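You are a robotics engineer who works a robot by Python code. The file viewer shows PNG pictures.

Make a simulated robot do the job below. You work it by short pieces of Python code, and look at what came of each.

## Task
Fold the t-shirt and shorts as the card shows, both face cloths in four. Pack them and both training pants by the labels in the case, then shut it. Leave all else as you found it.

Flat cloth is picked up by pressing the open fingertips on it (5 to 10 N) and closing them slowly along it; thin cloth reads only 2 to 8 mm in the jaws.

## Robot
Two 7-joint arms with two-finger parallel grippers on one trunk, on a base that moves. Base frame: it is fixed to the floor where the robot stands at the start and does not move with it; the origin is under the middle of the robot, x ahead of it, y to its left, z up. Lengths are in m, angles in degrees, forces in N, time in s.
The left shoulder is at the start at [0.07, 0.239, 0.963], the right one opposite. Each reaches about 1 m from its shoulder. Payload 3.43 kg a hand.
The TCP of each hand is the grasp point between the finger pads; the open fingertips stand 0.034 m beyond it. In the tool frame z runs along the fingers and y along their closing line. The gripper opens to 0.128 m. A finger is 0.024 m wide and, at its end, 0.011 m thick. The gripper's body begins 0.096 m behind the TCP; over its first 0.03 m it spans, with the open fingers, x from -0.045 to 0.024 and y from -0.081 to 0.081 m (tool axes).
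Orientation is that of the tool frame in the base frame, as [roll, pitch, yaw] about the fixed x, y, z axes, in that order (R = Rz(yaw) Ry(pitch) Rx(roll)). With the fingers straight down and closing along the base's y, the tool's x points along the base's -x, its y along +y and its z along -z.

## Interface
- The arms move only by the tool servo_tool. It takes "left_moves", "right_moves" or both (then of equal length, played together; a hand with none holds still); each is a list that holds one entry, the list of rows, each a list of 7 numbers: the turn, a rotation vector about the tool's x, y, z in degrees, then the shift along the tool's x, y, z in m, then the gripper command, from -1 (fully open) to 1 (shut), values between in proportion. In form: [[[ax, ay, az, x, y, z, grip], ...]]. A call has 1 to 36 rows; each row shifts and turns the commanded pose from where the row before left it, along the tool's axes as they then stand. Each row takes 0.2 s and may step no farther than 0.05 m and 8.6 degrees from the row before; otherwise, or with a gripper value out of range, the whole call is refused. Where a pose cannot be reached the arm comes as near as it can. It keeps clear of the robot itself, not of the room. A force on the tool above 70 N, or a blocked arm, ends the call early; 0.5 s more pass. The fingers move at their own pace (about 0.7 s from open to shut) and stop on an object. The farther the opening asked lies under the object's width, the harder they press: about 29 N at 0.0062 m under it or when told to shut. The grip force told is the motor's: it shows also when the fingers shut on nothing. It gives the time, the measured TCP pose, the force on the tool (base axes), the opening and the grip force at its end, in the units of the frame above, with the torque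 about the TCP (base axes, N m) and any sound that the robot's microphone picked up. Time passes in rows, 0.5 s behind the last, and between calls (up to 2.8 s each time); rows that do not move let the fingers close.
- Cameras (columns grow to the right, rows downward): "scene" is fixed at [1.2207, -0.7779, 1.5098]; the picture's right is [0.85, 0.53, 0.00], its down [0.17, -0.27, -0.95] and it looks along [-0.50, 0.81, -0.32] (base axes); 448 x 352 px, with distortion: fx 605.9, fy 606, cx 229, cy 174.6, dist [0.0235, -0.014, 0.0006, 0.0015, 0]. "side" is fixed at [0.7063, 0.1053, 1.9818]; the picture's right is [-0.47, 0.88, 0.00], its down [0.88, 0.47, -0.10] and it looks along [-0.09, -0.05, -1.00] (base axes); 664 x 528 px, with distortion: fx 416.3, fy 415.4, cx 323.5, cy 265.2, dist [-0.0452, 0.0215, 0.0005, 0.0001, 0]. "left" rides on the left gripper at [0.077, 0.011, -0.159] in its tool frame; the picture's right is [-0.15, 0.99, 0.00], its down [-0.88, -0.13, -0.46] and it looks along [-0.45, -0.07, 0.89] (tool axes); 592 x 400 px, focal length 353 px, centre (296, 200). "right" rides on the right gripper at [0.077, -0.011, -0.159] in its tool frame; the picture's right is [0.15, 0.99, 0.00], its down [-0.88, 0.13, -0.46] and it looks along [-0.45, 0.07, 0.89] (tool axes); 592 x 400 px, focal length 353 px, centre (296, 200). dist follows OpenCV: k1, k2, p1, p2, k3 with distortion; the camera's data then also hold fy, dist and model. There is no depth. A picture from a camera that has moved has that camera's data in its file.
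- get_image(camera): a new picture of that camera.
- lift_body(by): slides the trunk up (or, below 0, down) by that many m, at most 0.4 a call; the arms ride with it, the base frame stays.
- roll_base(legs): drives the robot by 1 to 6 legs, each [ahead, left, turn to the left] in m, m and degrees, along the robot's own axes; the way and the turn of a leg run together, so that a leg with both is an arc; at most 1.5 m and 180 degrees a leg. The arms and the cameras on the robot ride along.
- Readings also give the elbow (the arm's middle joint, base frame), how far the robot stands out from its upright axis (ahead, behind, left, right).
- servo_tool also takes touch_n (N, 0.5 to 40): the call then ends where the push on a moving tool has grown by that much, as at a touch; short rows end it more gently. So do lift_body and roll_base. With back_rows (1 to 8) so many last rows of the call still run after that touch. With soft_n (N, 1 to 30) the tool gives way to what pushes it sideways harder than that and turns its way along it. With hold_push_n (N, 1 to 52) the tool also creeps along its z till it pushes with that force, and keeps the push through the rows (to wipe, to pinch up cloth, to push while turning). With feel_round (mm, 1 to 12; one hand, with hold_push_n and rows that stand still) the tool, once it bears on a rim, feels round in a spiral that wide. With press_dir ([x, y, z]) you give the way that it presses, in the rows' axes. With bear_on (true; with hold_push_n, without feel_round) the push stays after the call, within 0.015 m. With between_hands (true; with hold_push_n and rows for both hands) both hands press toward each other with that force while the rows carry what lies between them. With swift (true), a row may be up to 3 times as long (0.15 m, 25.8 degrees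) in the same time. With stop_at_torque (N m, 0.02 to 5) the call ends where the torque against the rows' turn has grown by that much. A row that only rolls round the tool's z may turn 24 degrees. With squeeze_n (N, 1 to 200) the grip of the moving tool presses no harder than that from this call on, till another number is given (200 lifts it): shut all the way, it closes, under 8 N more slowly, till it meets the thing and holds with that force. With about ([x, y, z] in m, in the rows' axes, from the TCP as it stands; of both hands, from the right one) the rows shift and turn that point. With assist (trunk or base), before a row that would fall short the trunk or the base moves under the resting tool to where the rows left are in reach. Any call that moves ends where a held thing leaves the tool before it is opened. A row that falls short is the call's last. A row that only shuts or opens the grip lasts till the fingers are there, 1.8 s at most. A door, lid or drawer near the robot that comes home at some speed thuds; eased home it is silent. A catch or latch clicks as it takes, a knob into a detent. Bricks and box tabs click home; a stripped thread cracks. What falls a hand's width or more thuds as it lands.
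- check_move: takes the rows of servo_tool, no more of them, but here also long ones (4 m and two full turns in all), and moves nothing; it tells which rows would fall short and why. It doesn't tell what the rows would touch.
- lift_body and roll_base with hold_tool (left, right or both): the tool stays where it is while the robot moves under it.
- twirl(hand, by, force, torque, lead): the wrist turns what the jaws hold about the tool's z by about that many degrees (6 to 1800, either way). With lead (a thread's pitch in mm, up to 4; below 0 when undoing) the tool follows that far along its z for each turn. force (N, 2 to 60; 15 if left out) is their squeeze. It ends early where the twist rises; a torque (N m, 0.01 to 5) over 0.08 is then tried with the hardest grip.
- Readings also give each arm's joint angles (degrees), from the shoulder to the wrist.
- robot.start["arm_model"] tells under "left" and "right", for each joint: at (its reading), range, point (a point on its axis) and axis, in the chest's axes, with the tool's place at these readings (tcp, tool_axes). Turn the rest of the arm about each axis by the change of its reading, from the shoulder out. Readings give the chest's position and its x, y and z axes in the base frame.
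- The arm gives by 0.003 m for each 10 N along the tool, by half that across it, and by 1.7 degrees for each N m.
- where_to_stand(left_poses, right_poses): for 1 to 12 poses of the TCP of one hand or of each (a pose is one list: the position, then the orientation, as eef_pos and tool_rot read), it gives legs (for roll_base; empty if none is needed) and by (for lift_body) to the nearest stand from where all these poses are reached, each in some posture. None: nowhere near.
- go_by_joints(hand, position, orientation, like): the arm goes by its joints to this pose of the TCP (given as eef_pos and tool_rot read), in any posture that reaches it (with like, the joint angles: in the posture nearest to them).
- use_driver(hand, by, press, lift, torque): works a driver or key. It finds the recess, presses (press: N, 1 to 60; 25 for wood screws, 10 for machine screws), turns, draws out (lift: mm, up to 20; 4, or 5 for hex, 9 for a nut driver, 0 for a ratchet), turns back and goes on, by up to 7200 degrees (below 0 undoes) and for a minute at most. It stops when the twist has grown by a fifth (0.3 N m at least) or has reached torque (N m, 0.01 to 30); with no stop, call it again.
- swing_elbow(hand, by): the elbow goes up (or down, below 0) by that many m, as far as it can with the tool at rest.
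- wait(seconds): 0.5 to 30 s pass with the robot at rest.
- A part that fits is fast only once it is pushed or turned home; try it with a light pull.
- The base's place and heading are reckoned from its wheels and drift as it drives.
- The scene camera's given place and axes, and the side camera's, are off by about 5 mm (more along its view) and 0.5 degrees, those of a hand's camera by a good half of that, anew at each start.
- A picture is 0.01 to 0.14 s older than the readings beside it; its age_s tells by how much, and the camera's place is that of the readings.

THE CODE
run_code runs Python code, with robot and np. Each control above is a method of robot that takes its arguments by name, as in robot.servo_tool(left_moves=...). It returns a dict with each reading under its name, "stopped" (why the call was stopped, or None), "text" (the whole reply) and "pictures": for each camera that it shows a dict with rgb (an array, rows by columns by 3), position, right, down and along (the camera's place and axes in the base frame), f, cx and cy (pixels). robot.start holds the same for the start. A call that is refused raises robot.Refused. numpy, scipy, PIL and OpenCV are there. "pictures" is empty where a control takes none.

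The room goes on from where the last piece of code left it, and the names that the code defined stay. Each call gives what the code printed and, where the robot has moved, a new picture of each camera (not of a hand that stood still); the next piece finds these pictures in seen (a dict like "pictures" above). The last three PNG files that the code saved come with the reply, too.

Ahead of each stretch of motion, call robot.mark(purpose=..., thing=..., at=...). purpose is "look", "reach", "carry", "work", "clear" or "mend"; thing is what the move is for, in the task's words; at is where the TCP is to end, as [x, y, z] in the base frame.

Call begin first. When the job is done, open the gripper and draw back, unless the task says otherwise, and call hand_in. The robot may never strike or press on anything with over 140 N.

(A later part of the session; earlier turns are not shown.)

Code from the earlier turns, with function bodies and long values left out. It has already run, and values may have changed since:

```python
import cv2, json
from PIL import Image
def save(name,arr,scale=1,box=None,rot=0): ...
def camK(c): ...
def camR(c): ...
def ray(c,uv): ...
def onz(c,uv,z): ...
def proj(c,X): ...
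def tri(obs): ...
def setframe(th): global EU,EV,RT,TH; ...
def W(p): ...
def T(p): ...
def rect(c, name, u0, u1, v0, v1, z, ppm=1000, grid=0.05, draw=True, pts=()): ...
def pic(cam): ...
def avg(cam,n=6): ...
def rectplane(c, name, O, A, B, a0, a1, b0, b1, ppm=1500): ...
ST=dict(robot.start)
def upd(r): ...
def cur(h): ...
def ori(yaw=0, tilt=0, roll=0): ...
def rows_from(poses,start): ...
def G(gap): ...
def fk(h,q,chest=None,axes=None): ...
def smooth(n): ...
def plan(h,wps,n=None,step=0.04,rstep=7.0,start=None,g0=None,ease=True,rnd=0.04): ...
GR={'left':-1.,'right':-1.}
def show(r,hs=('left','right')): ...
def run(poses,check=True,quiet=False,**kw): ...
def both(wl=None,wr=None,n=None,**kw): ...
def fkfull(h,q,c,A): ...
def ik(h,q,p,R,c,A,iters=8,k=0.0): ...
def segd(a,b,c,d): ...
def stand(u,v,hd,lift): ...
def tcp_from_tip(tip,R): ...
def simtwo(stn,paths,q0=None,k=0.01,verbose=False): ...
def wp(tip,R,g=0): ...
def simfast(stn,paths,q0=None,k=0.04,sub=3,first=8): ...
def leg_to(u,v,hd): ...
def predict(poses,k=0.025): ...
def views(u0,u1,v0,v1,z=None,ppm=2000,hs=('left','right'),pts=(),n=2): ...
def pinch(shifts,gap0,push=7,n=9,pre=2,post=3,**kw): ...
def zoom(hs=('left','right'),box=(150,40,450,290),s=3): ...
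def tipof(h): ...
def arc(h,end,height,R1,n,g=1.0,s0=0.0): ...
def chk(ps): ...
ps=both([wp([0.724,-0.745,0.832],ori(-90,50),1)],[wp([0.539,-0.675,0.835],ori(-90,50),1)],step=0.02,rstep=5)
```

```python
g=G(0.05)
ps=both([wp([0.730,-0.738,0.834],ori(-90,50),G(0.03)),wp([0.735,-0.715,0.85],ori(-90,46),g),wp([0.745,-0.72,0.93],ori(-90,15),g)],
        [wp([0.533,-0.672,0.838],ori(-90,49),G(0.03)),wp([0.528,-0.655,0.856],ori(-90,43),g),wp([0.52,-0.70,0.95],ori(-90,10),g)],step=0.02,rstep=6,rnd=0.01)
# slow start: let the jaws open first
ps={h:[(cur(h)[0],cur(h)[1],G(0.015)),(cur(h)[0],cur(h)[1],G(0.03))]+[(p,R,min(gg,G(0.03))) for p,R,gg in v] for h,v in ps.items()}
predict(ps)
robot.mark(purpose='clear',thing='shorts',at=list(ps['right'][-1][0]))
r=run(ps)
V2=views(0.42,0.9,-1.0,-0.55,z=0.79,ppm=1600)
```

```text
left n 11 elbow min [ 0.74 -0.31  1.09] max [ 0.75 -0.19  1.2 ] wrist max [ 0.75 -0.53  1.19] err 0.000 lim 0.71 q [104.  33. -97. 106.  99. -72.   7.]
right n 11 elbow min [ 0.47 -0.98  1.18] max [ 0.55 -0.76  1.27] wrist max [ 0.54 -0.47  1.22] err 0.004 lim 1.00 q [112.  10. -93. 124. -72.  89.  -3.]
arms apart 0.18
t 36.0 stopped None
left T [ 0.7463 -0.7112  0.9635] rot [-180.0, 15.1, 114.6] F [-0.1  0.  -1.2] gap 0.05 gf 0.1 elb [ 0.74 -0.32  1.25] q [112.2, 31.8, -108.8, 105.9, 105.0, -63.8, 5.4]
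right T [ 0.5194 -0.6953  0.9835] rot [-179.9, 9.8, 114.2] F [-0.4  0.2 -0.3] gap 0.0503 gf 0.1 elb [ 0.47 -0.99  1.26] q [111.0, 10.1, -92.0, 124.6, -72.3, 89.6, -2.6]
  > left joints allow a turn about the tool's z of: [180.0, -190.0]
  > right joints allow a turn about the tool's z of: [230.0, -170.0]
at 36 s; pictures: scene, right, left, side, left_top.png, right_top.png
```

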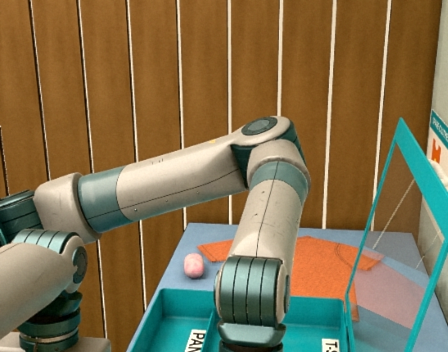

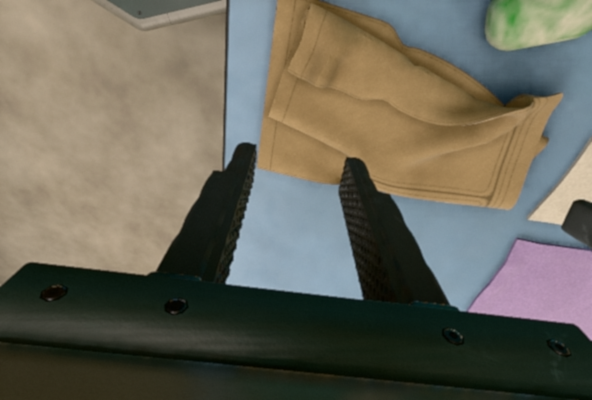

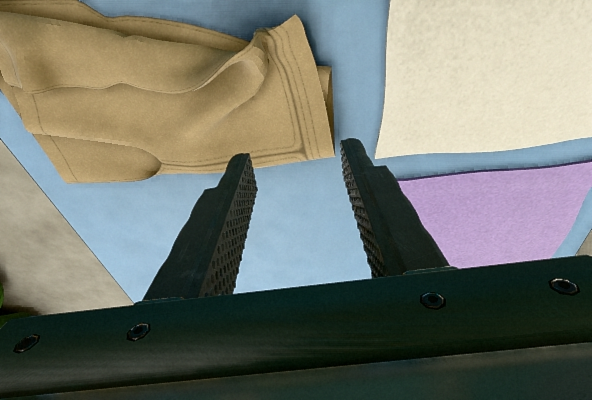

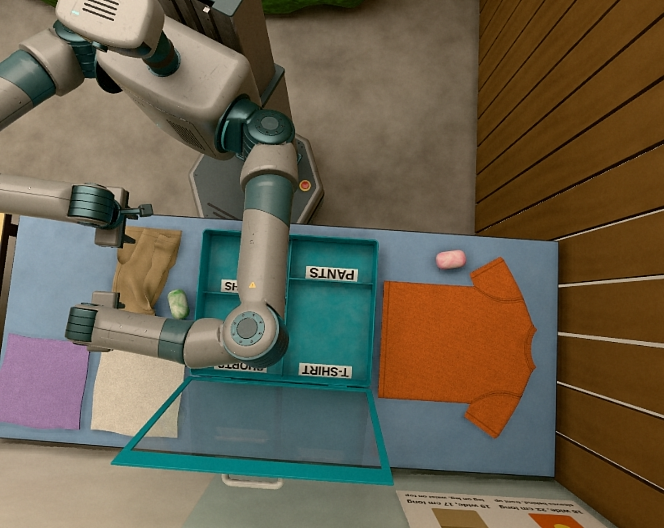

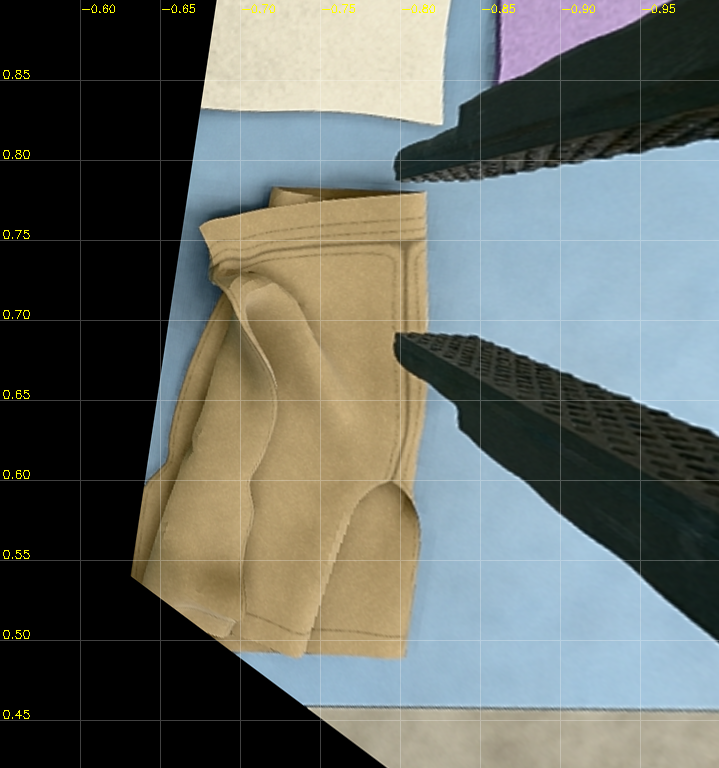

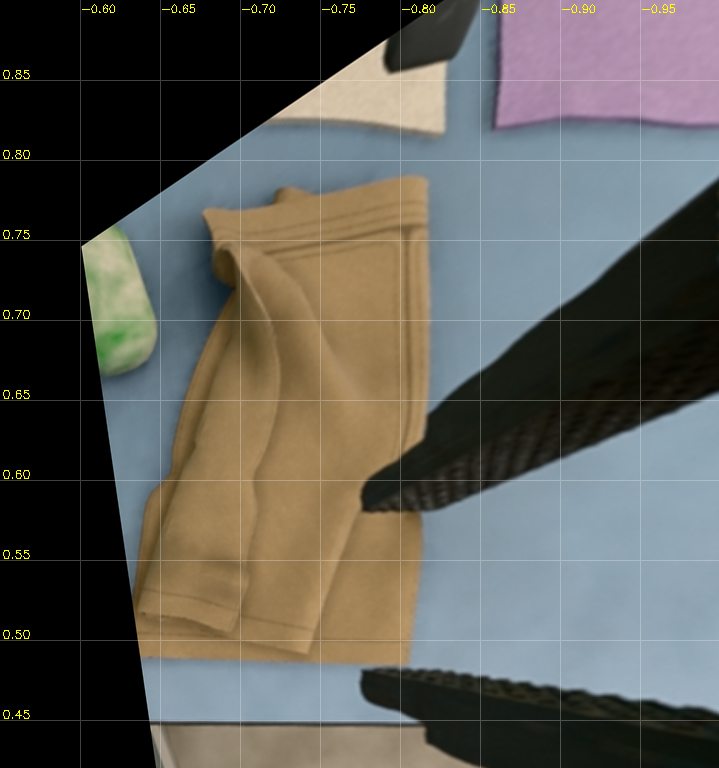

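```python
LV,RV=avg('left',4),avg('right',4)
def gridimg(c,name,box,s=4):
    im=np.array(Image.fromarray(c['rgb']).crop(box).resize(((box[2]-box[0])*s,(box[3]-box[1])*s),Image.BICUBIC))
    for x in range((box[0]+19)//20*20,box[2],20):
        X=int((x-box[0]+0.5)*s); cv2.line(im,(X,0),(X,8),(255,255,0),1); cv2.putText(im,str(x),(X-12,22),0,0.45,(255,255,0),1)
        for y in range((box[1]+19)//20*20,box[3],20): cv2.circle(im,(X,int((y-box[1]+0.5)*s)),1,(255,255,255),-1)
    for y in range((box[1]+19)//20*20,box[3],20):
        Y=int((y-box[1]+0.5)*s); cv2.line(im,(0,Y),(8,Y),(255,255,0),1); cv2.putText(im,str(y),(10,Y+4),0,0.45,(255,255,0),1)
    Image.fromarray(im).save(name)
gridimg(LV,'l.png',(0,0,360,200)); gridimg(RV,'r.png',(232,0,592,230))
```

```text
at 36 s; pictures: l.png, r.png
```

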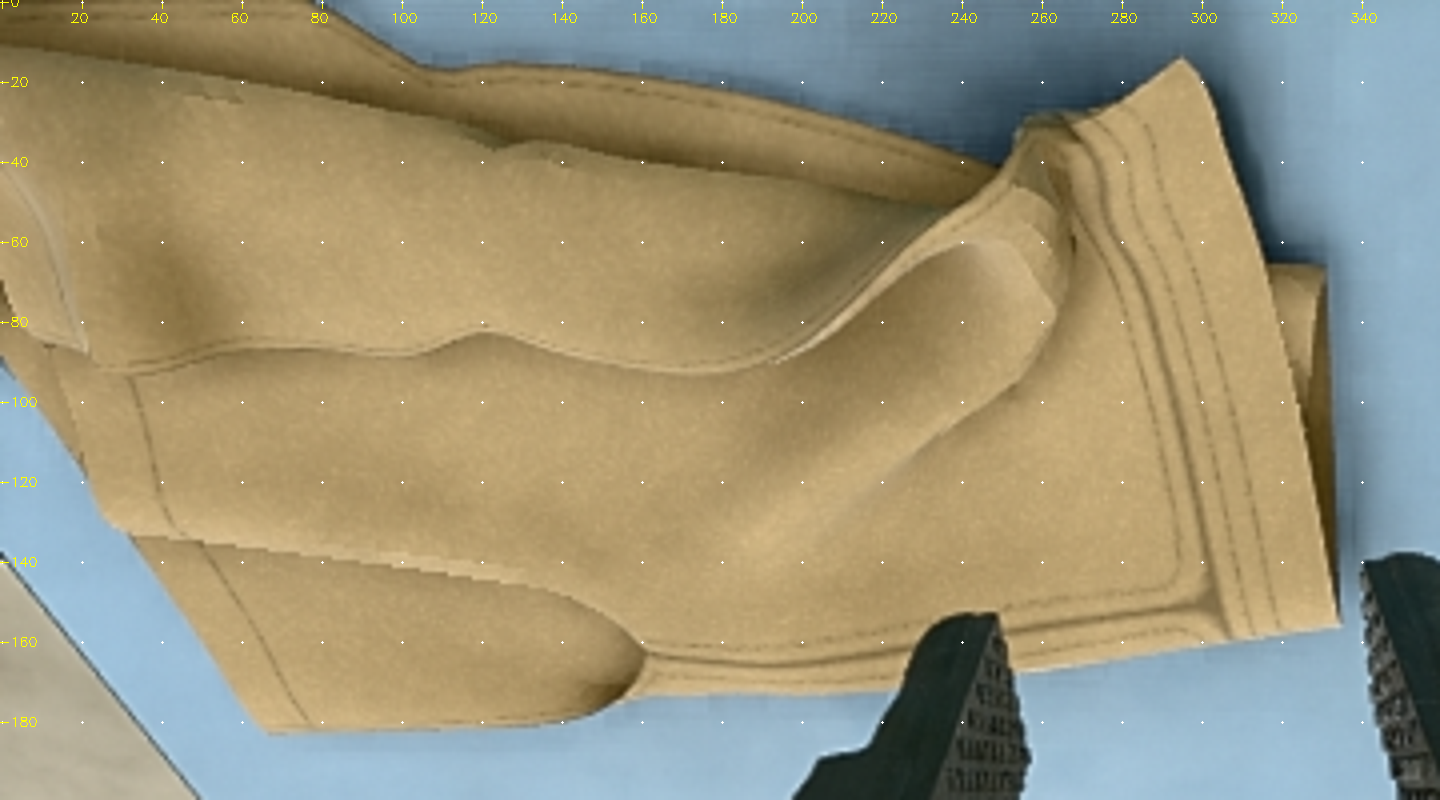

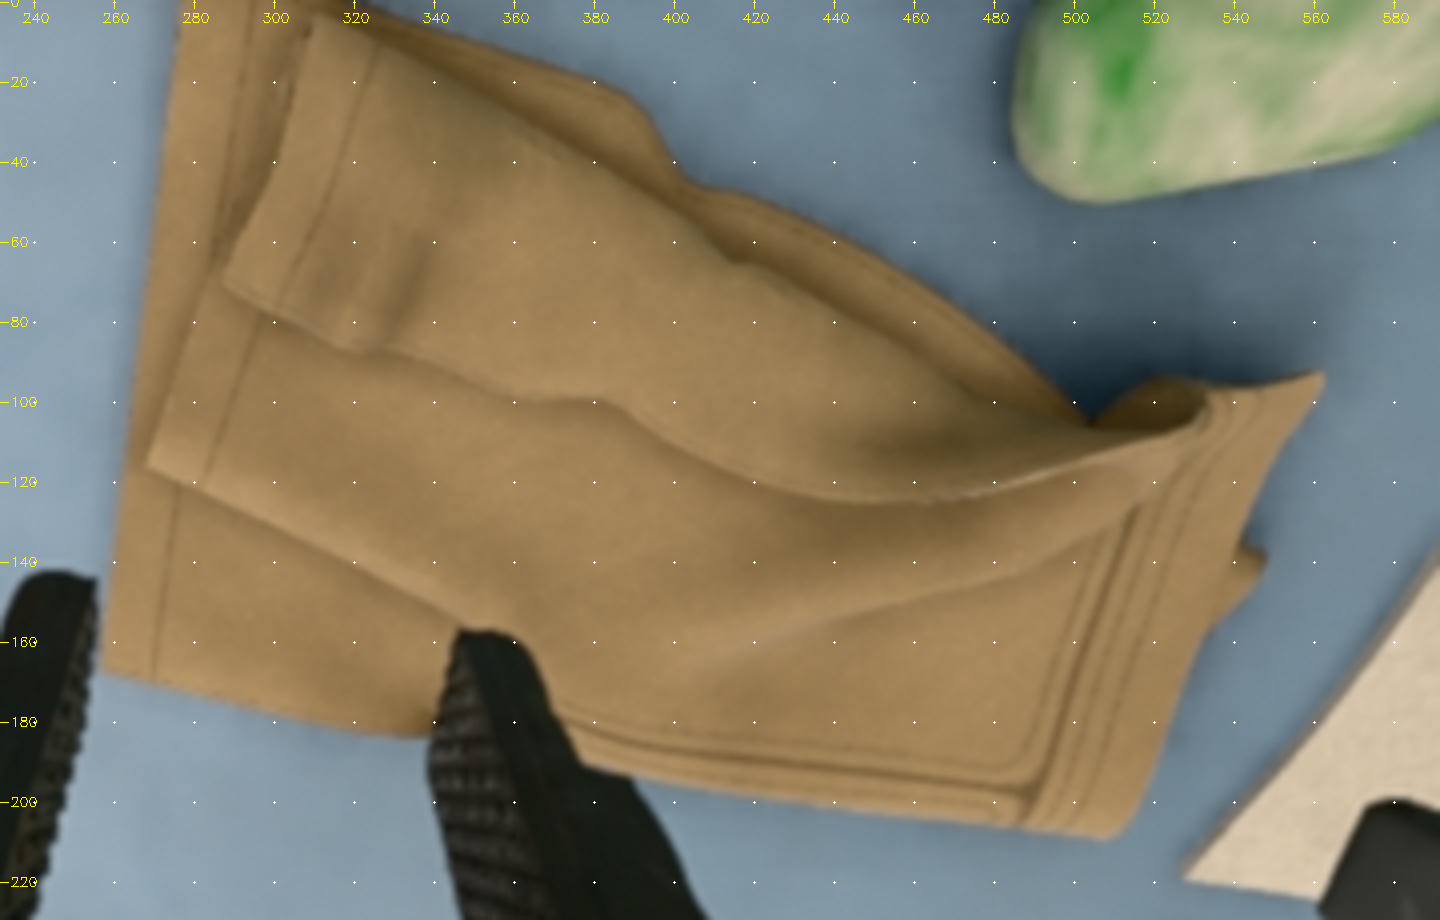

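```python
def t2(n,a,b):
    X,e=tri([(LV,a),(RV,b)]); print(n,np.round(T(X),4),e)
t2('cream corner',(376,158),(527,219))
t2('bottom inseam hem',(66,183),(257,166))
t2('top inseam hem',(26,131),(268,115))
t2('top inseam stitch',(43,132),(282,121))
t2('flap corner',(21,88),(287,71))
t2('flap stitch',(33,93),(299,79))
t2('flap step',(121,82),(380,99))
t2('top waist corner',(295,14),(562,92))
t2('waist crease',(334,155),(511,208))
t2('bottom waist corner',(331,66),(548,137))
t2('bottom step',(107,17),(404,45))
t2('fold notch',(125,37),(415,65))
```

```text
cream corner [ 0.8264 -0.8344  0.779 ] [array([0. , 0.2]), array([ 0. , -0.2])]
bottom inseam hem [ 0.4846 -0.8061  0.7849] [array([-0. , -0.1]), array([-0. ,  0.1])]
top inseam hem [ 0.4919 -0.7369  0.7948] [array([0.7, 1.7]), array([ 0.2, -1.7])]
top inseam stitch [ 0.5064 -0.7408  0.7947] [array([0.8, 2.1]), array([ 0.2, -2. ])]
flap corner [ 0.5053 -0.6983  0.7823] [array([-0.8, -1.5]), array([-0.1,  1.5])]
flap stitch [ 0.5176 -0.7021  0.7885] [array([-0.7, -1.5]), array([-0.1,  1.5])]
flap step [ 0.5987 -0.7068  0.7895] [array([0.4, 1.3]), array([ 0.2, -1.2])]
top waist corner [ 0.7583 -0.672   0.8016] [array([0.1, 1. ]), array([ 0.3, -0.8])]
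waist crease [ 0.7789 -0.8059  0.8023] [array([0. , 0.2]), array([ 0. , -0.2])]
bottom waist corner [ 0.7839 -0.7225  0.7854] [array([0.1, 0.7]), array([ 0.2, -0.6])]
bottom step [ 0.6084 -0.6572  0.7812] [array([0.6, 1.5]), array([ 0.3, -1.3])]
fold notch [ 0.6206 -0.6706  0.7922] [array([0.3, 0.9]), array([ 0.2, -0.8])]
at 36 s; pictures: none, as the robot has not moved
```

```python
Rm=ori(0,0,-0.5)
print(T(Rm.as_matrix()[:,1]))
ps=both(None,[wp([0.555,-0.725,0.86],ori(-8,0,-0.5),1),wp([0.565,-0.729,0.802],Rm,1)],step=0.03,rstep=7,rnd=0.03)
predict(ps); print(chk(ps))
```

```text
[ 0.      1.     -0.0087]
right n 16 elbow min [ 0.46 -1.04  1.14] max [ 0.47 -0.99  1.26] wrist max [ 0.57 -0.66  1.21] err 0.000 lim 0.78 q [  94.   17. -101.  121.  -92.   80. -102.]
arms apart 0.18
every row is in reach
at 36 s; pictures: scene, side
```

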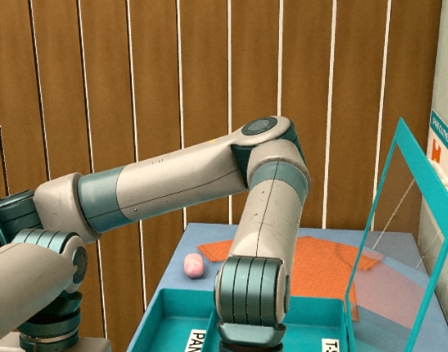

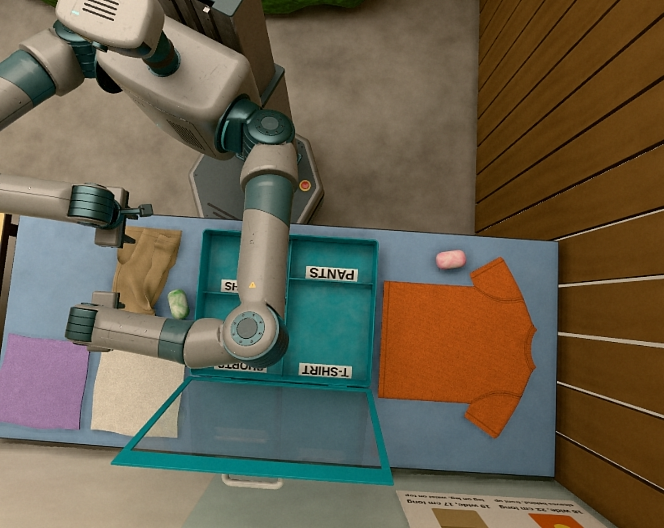

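```python
Rm=ori(0,0,0.5)
ps=both(None,[wp([0.55,-0.725,0.86],ori(-8,0,0.5),1),wp([0.565,-0.729,0.802],Rm,1)],step=0.03,rstep=7,rnd=0.03)
robot.mark(purpose='mend',thing='shorts',at=list(W([0.565,-0.729,0.82])))
r=run(ps,quiet=True)
def touch(hs,dz=0.025,n=6,tn=3.5,**kw):
    ps={}
    for h in hs:
        p,R=cur(h); ps[h]=[(p-np.array([0,0,dz*i/n]),R,GR[h]) for i in range(1,n+1)]
    return run(ps,touch_n=tn,**kw)
r=touch(['right'],0.022)
print(ST['right_ft_torque'])
zoom(box=(0,0,592,290),s=1.6)
```

```text
t 41.9 stopped stopped in row 6 (right hand): the force on the tool changed by as much as was asked; the commanded pose now lies on the row's line, as far along as the tool got
right T [ 0.5652 -0.729   0.8193] rot [179.4, 0.0, -155.5] F [-0.  -0.1  1.6] gap 0.0 gf 22.0 elb [ 0.46 -1.05  1.1 ] q [88.2, 18.5, -97.7, 120.7, -95.7, 83.2, -102.8]
  > right joints allow a turn about the tool's z of: [280.0, -70.0]
  > stopped in row 6 (right hand): the force on the tool changed by as much as was asked; the commanded pose now lies on the row's line, as far along as the tool got
[0.03, -0.01, 0.02]
at 42 s; pictures: scene, right, side, zoom.png
```

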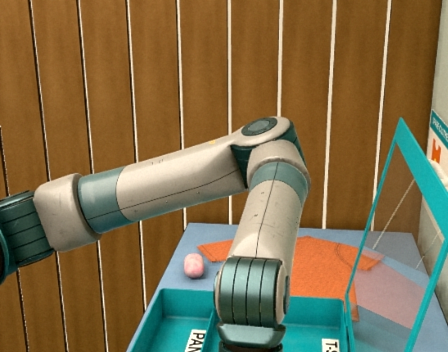

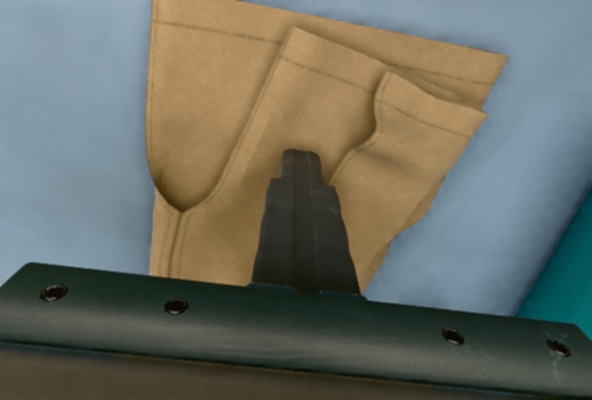

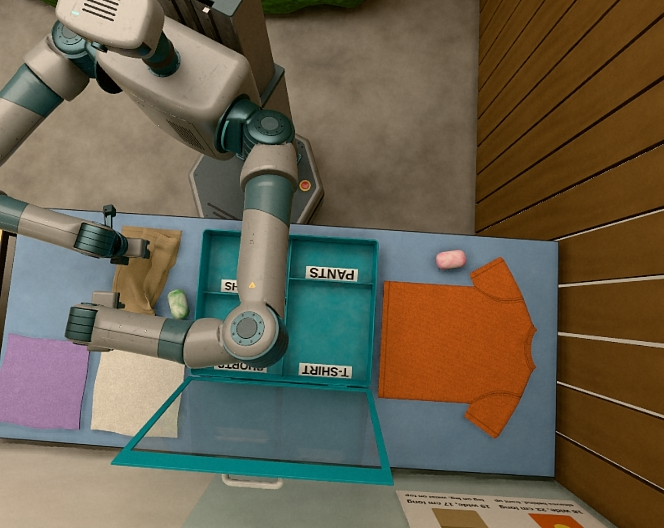

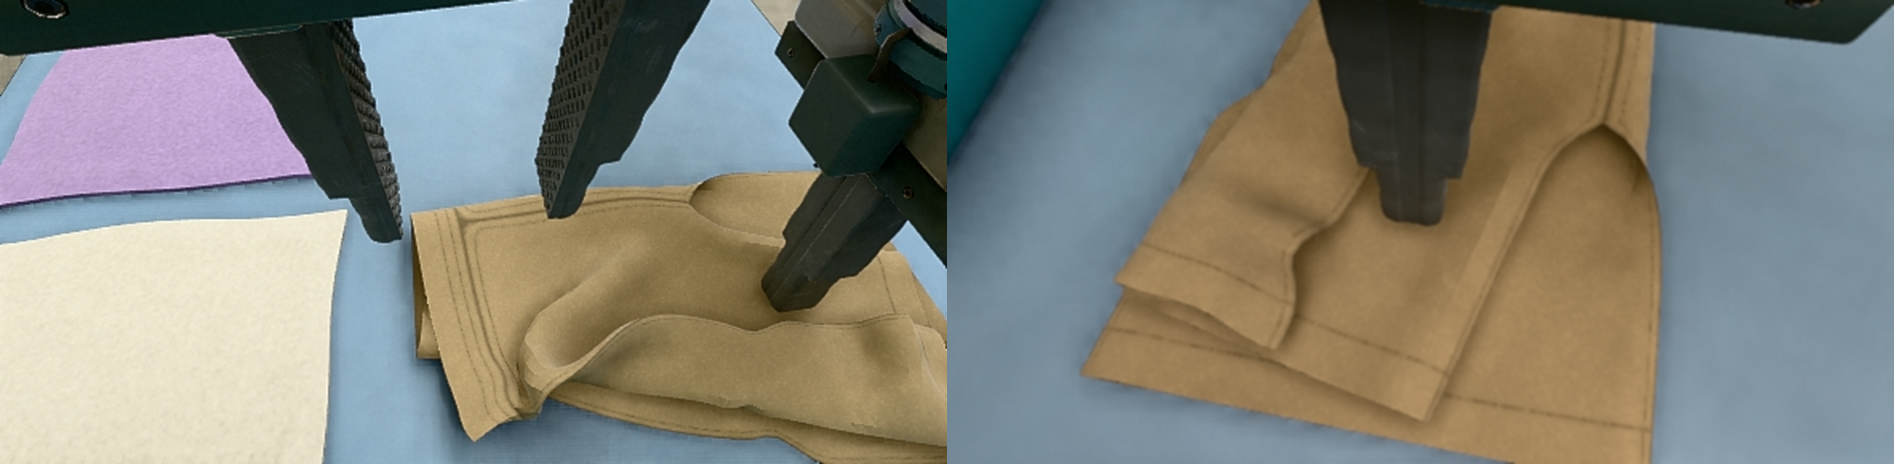

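```python
p,R=cur('right'); gaps=np.linspace(0,0.126,13)[1:]
ps={'right':[(p,R,1.0)]+[(p+W([0,gp/2,0]),R,G(gp)) for gp in gaps]+[(p+W([0,0.063,0]),R,G(0.126))]}
robot.mark(purpose='mend',thing='shorts',at=list(ps['right'][-1][0]))
r=run(ps,hold_push_n=3); print(T(ST['right_ft_torque']))
zoom(box=(0,0,592,290),s=1.6)
```

```text
t 45.0 stopped None
right T [ 0.5645 -0.6666  0.8189] rot [180.0, -0.1, -155.6] F [-0.1 -0.6  2. ] gap 0.1258 gf 0.0 elb [ 0.5  -1.    1.09] q [87.6, 9.7, -97.2, 118.8, -95.8, 84.5, -95.9]
  > right joints allow a turn about the tool's z of: [270.0, -70.0]
[-0.2144 -0.0122 -0.01  ]
at 45 s; pictures: scene, right, side, zoom.png
```

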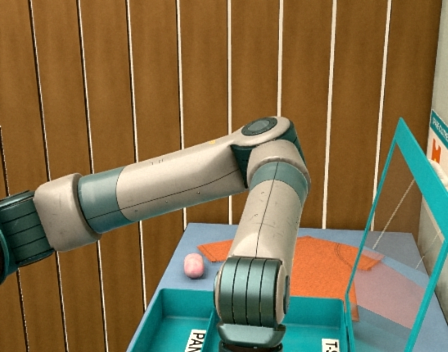

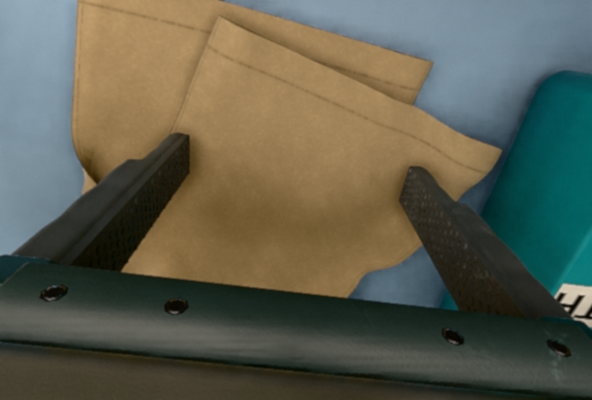

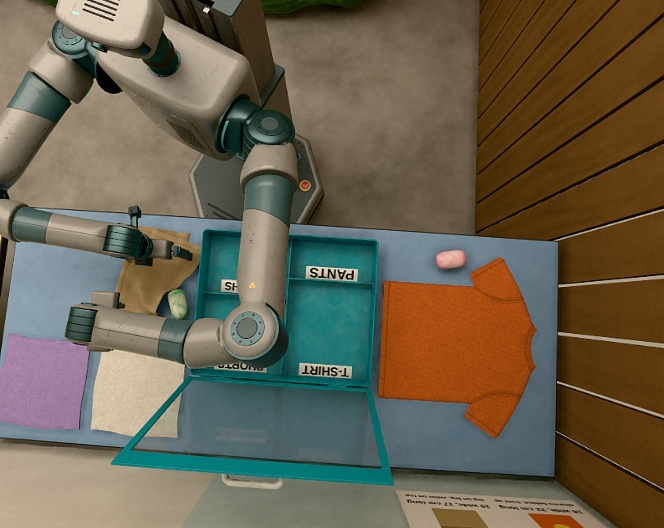

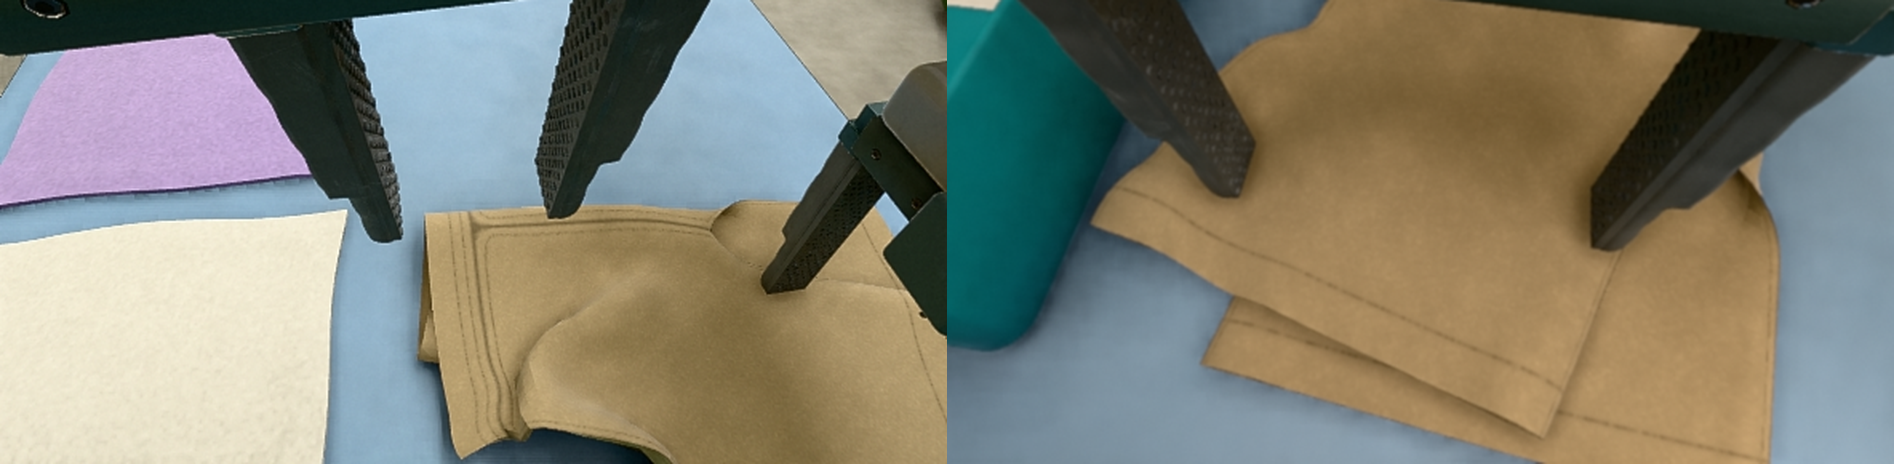

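```python
ZT=0.780
V2=views(0.42,0.9,-0.95,-0.5,z=0.785,ppm=1800)
rect(avg('side',4),'top.png',0.42,0.9,-0.95,-0.5,0.785,ppm=1800);
```

```text
at 45 s; pictures: left_top.png, right_top.png, top.png
```

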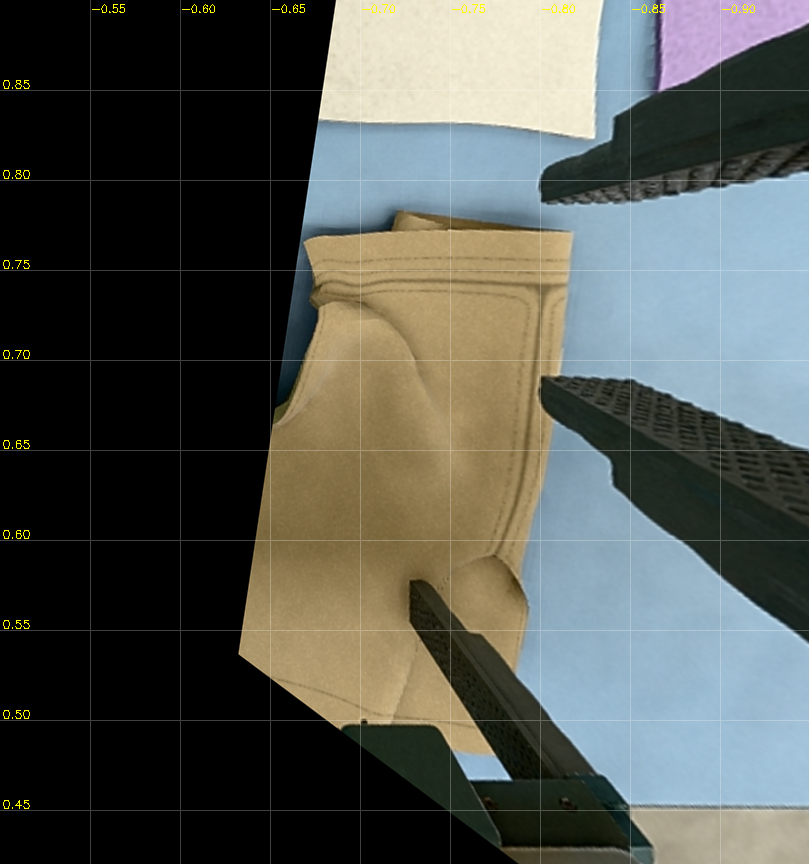

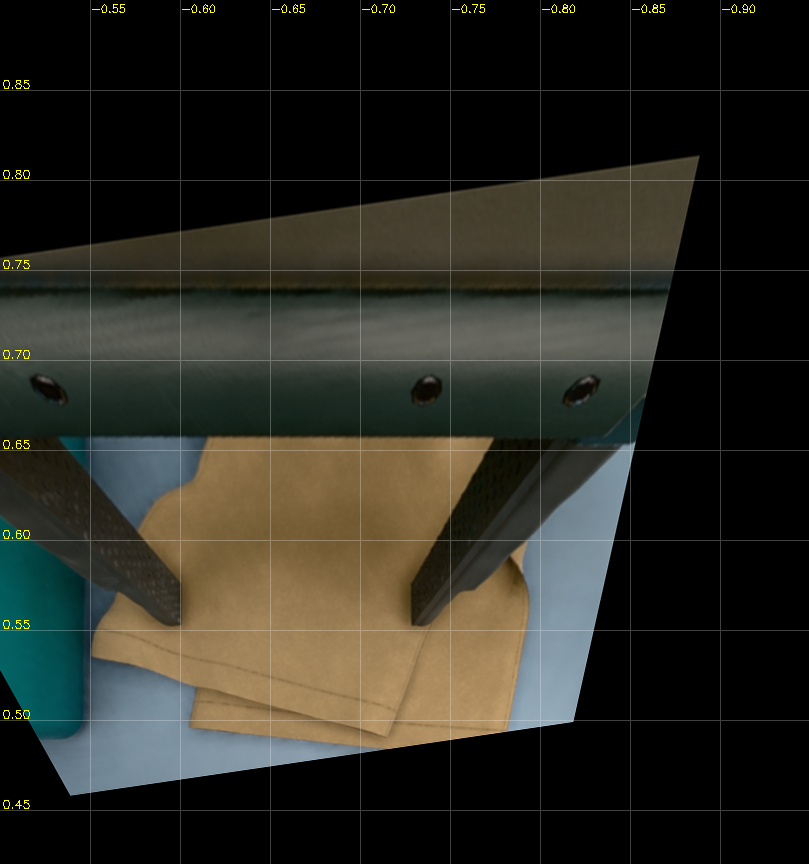

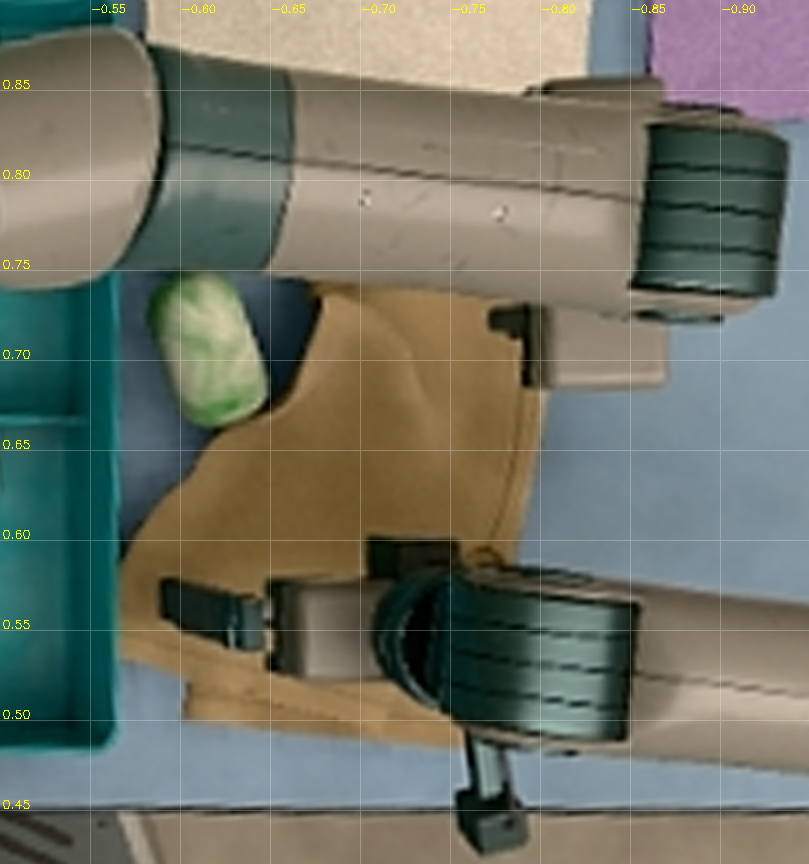

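```python
gl,gr=G(0.034),G(0.032)
pl=plan('left',[wp([0.76,-0.70,0.85],ori(-10),gl),wp([0.752,-0.690,0.812],ori(0),gl)],step=0.03,rstep=7)
n=len(pl)
pr=plan('right',[wp([0.565,-0.664,0.81],ori(0),G(0.12)),wp([0.567,-0.605,0.815],ori(-13),G(0.04)),wp([0.567,-0.594,0.812],ori(-15),gr)],n=n,step=0.012,rstep=3,rnd=0.008)
ps={'left':pl,'right':pr}
predict(ps); print(chk(ps))
for p,R,g in pr: print(np.round(T(p),3),round((1-g)*0.064,3),round(T(p)[1]+(1-g)*0.032,3))
```

```text
left n 15 elbow min [ 0.74 -0.37  1.16] max [ 0.76 -0.32  1.24] wrist max [ 0.76 -0.65  1.19] err 0.000 lim 0.73 q [  98.   27. -106.  101.   95.  -77.   97.]
right n 15 elbow min [ 0.5 -1.   1.1] max [ 0.53 -0.92  1.14] wrist max [ 0.57 -0.59  1.08] err 0.000 lim 0.74 q [ 95.  -1. -99. 114. -90.  80. -76.]
arms apart 0.18
every row is in reach
[ 0.565 -0.666  0.823] 0.125 -0.604
[ 0.565 -0.666  0.827] 0.124 -0.604
[ 0.565 -0.665  0.833] 0.123 -0.604
[ 0.565 -0.664  0.839] 0.121 -0.604
[ 0.565 -0.661  0.843] 0.116 -0.602
[ 0.565 -0.654  0.845] 0.106 -0.601
[ 0.566 -0.645  0.846] 0.095 -0.598
[ 0.566 -0.637  0.846] 0.084 -0.595
[ 0.566 -0.629  0.847] 0.073 -0.593
[ 0.566 -0.621  0.848] 0.062 -0.59
[ 0.567 -0.614  0.848] 0.053 -0.588
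[ 0.567 -0.608  0.849] 0.044 -0.586
[ 0.567 -0.602  0.848] 0.038 -0.583
[ 0.567 -0.598  0.847] 0.035 -0.58
[ 0.567 -0.594  0.846] 0.032 -0.578
at 45 s; pictures: scene, side
```

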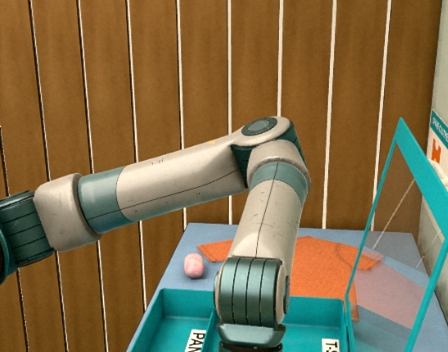

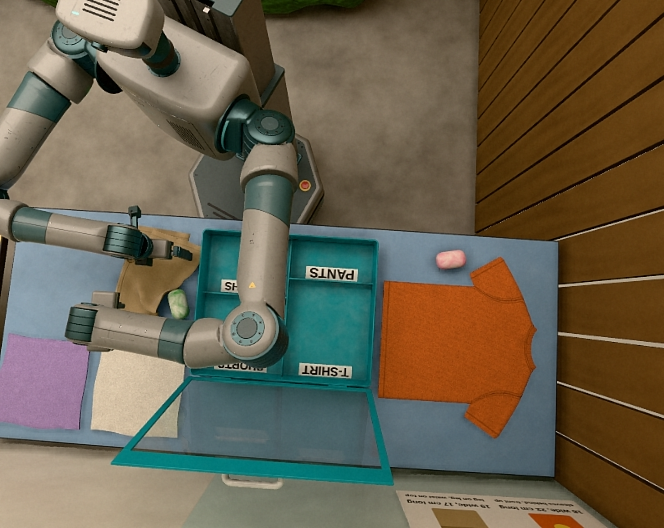

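```python
robot.mark(purpose='mend',thing='shorts',at=list(W([0.567,-0.594,0.818])))
r=run(ps)
V2=views(0.42,0.9,-0.95,-0.5,z=0.787,ppm=1800,pts=[tipof('left'),tipof('right')])
```

```text
t 48.6 stopped None
left T [ 0.7524 -0.6898  0.8455] rot [-180.0, 0.0, -155.3] F [0.  0.1 1. ] gap 0.034 gf 0.0 elb [ 0.74 -0.39  1.24] q [110.3, 21.9, -124.8, 100.8, 105.5, -61.2, 94.8]
right T [ 0.5669 -0.5942  0.8455] rot [179.5, -0.1, -170.4] F [-0.   0.2 -0.3] gap 0.0318 gf 0.0 elb [ 0.53 -0.93  1.1 ] q [89.0, 0.1, -94.1, 114.7, -92.8, 86.2, -75.9]
  > left joints allow a turn about the tool's z of: [270.0, -90.0]
  > right joints allow a turn about the tool's z of: [250.0, -90.0]
at 49 s; pictures: scene, right, left, side, left_top.png, right_top.png
```

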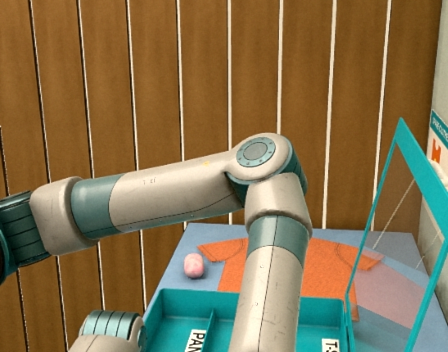

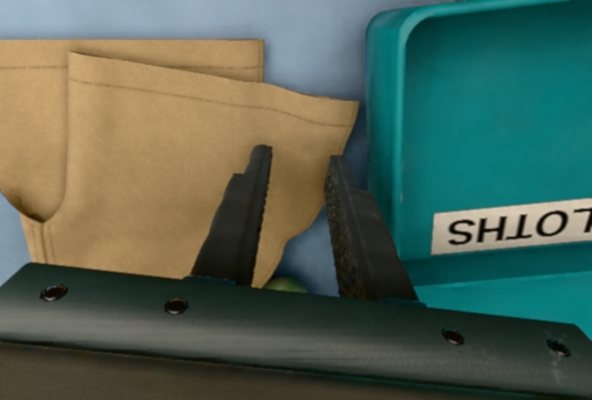

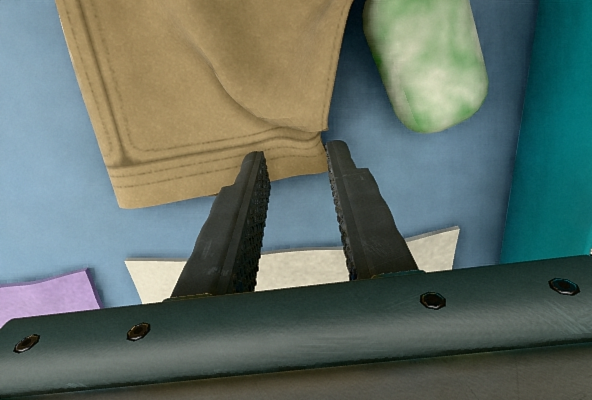

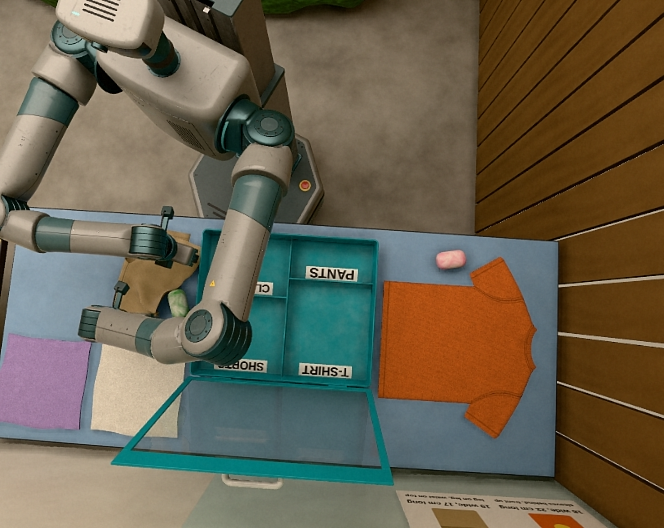

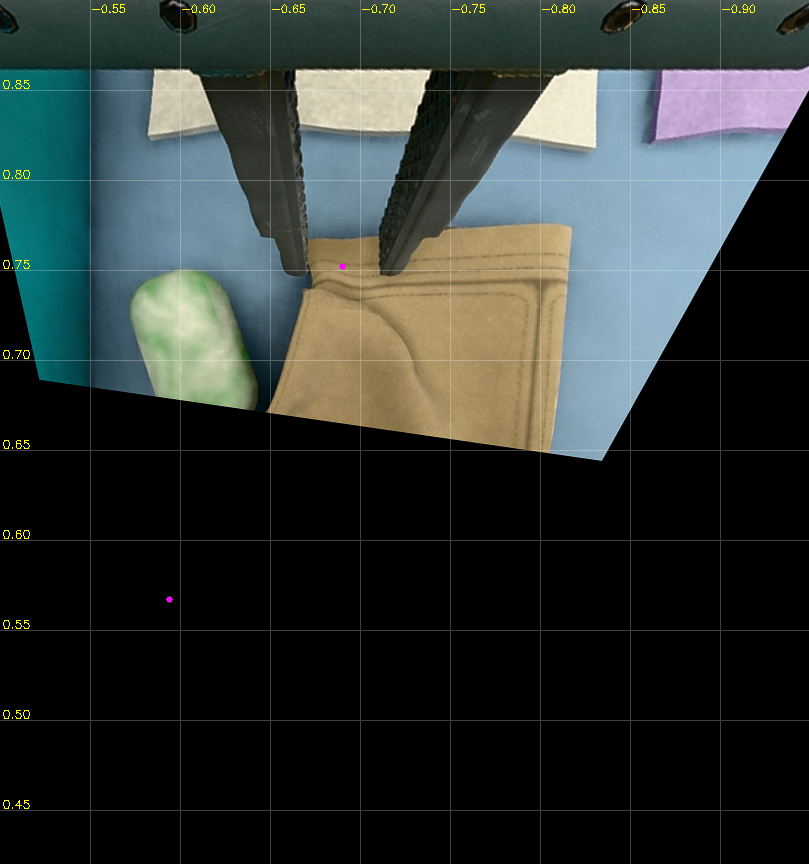

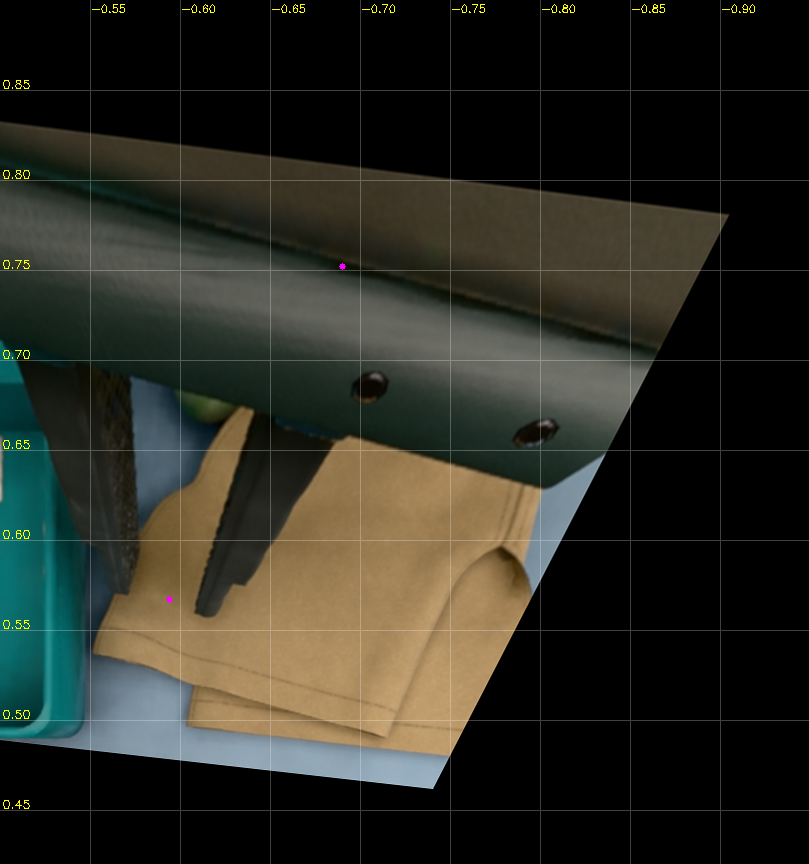

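```python
def down_to(zs,n=3,d=None):
    ps={}
    for h,z in zs.items():
        p,R=cur(h); q=p.copy()+(W(d[h]) if d and h in d else 0); q[2]=z
        ps[h]=[(p+(q-p)*s,R,GR[h]) for s in smooth(n)]
    return run(ps,quiet=True)
robot.mark(purpose='mend',thing='shorts',at=list(W([0.563,-0.609,0.817])))
down_to({'left':0.8205,'right':0.8205},n=4)
r=pinch({'left':[0,-0.015,0],'right':[-0.004,-0.014,0]},0.033,n=7,pre=3,post=4)
zoom()
```

```text
t 53.1 stopped None
left T [ 0.7526 -0.704   0.8187] rot [-179.8, 0.2, -155.3] F [0.  2.4 7.3] gap 0.0048 gf 28.9 elb [ 0.74 -0.41  1.22] q [107.6, 19.6, -125.6, 98.4, 104.0, -59.3, 95.4]
right T [ 0.5635 -0.6069  0.8173] rot [179.2, -0.2, -170.4] F [-0.1  1.8  6.8] gap 0.0041 gf 28.6 elb [ 0.52 -0.94  1.08] q [86.7, 2.0, -96.6, 115.7, -96.0, 84.6, -76.5]
  > left joints allow a turn about the tool's z of: [270.0, -80.0]
  > right joints allow a turn about the tool's z of: [250.0, -90.0]
at 53 s; pictures: scene, right, left, side, zoom.png
```

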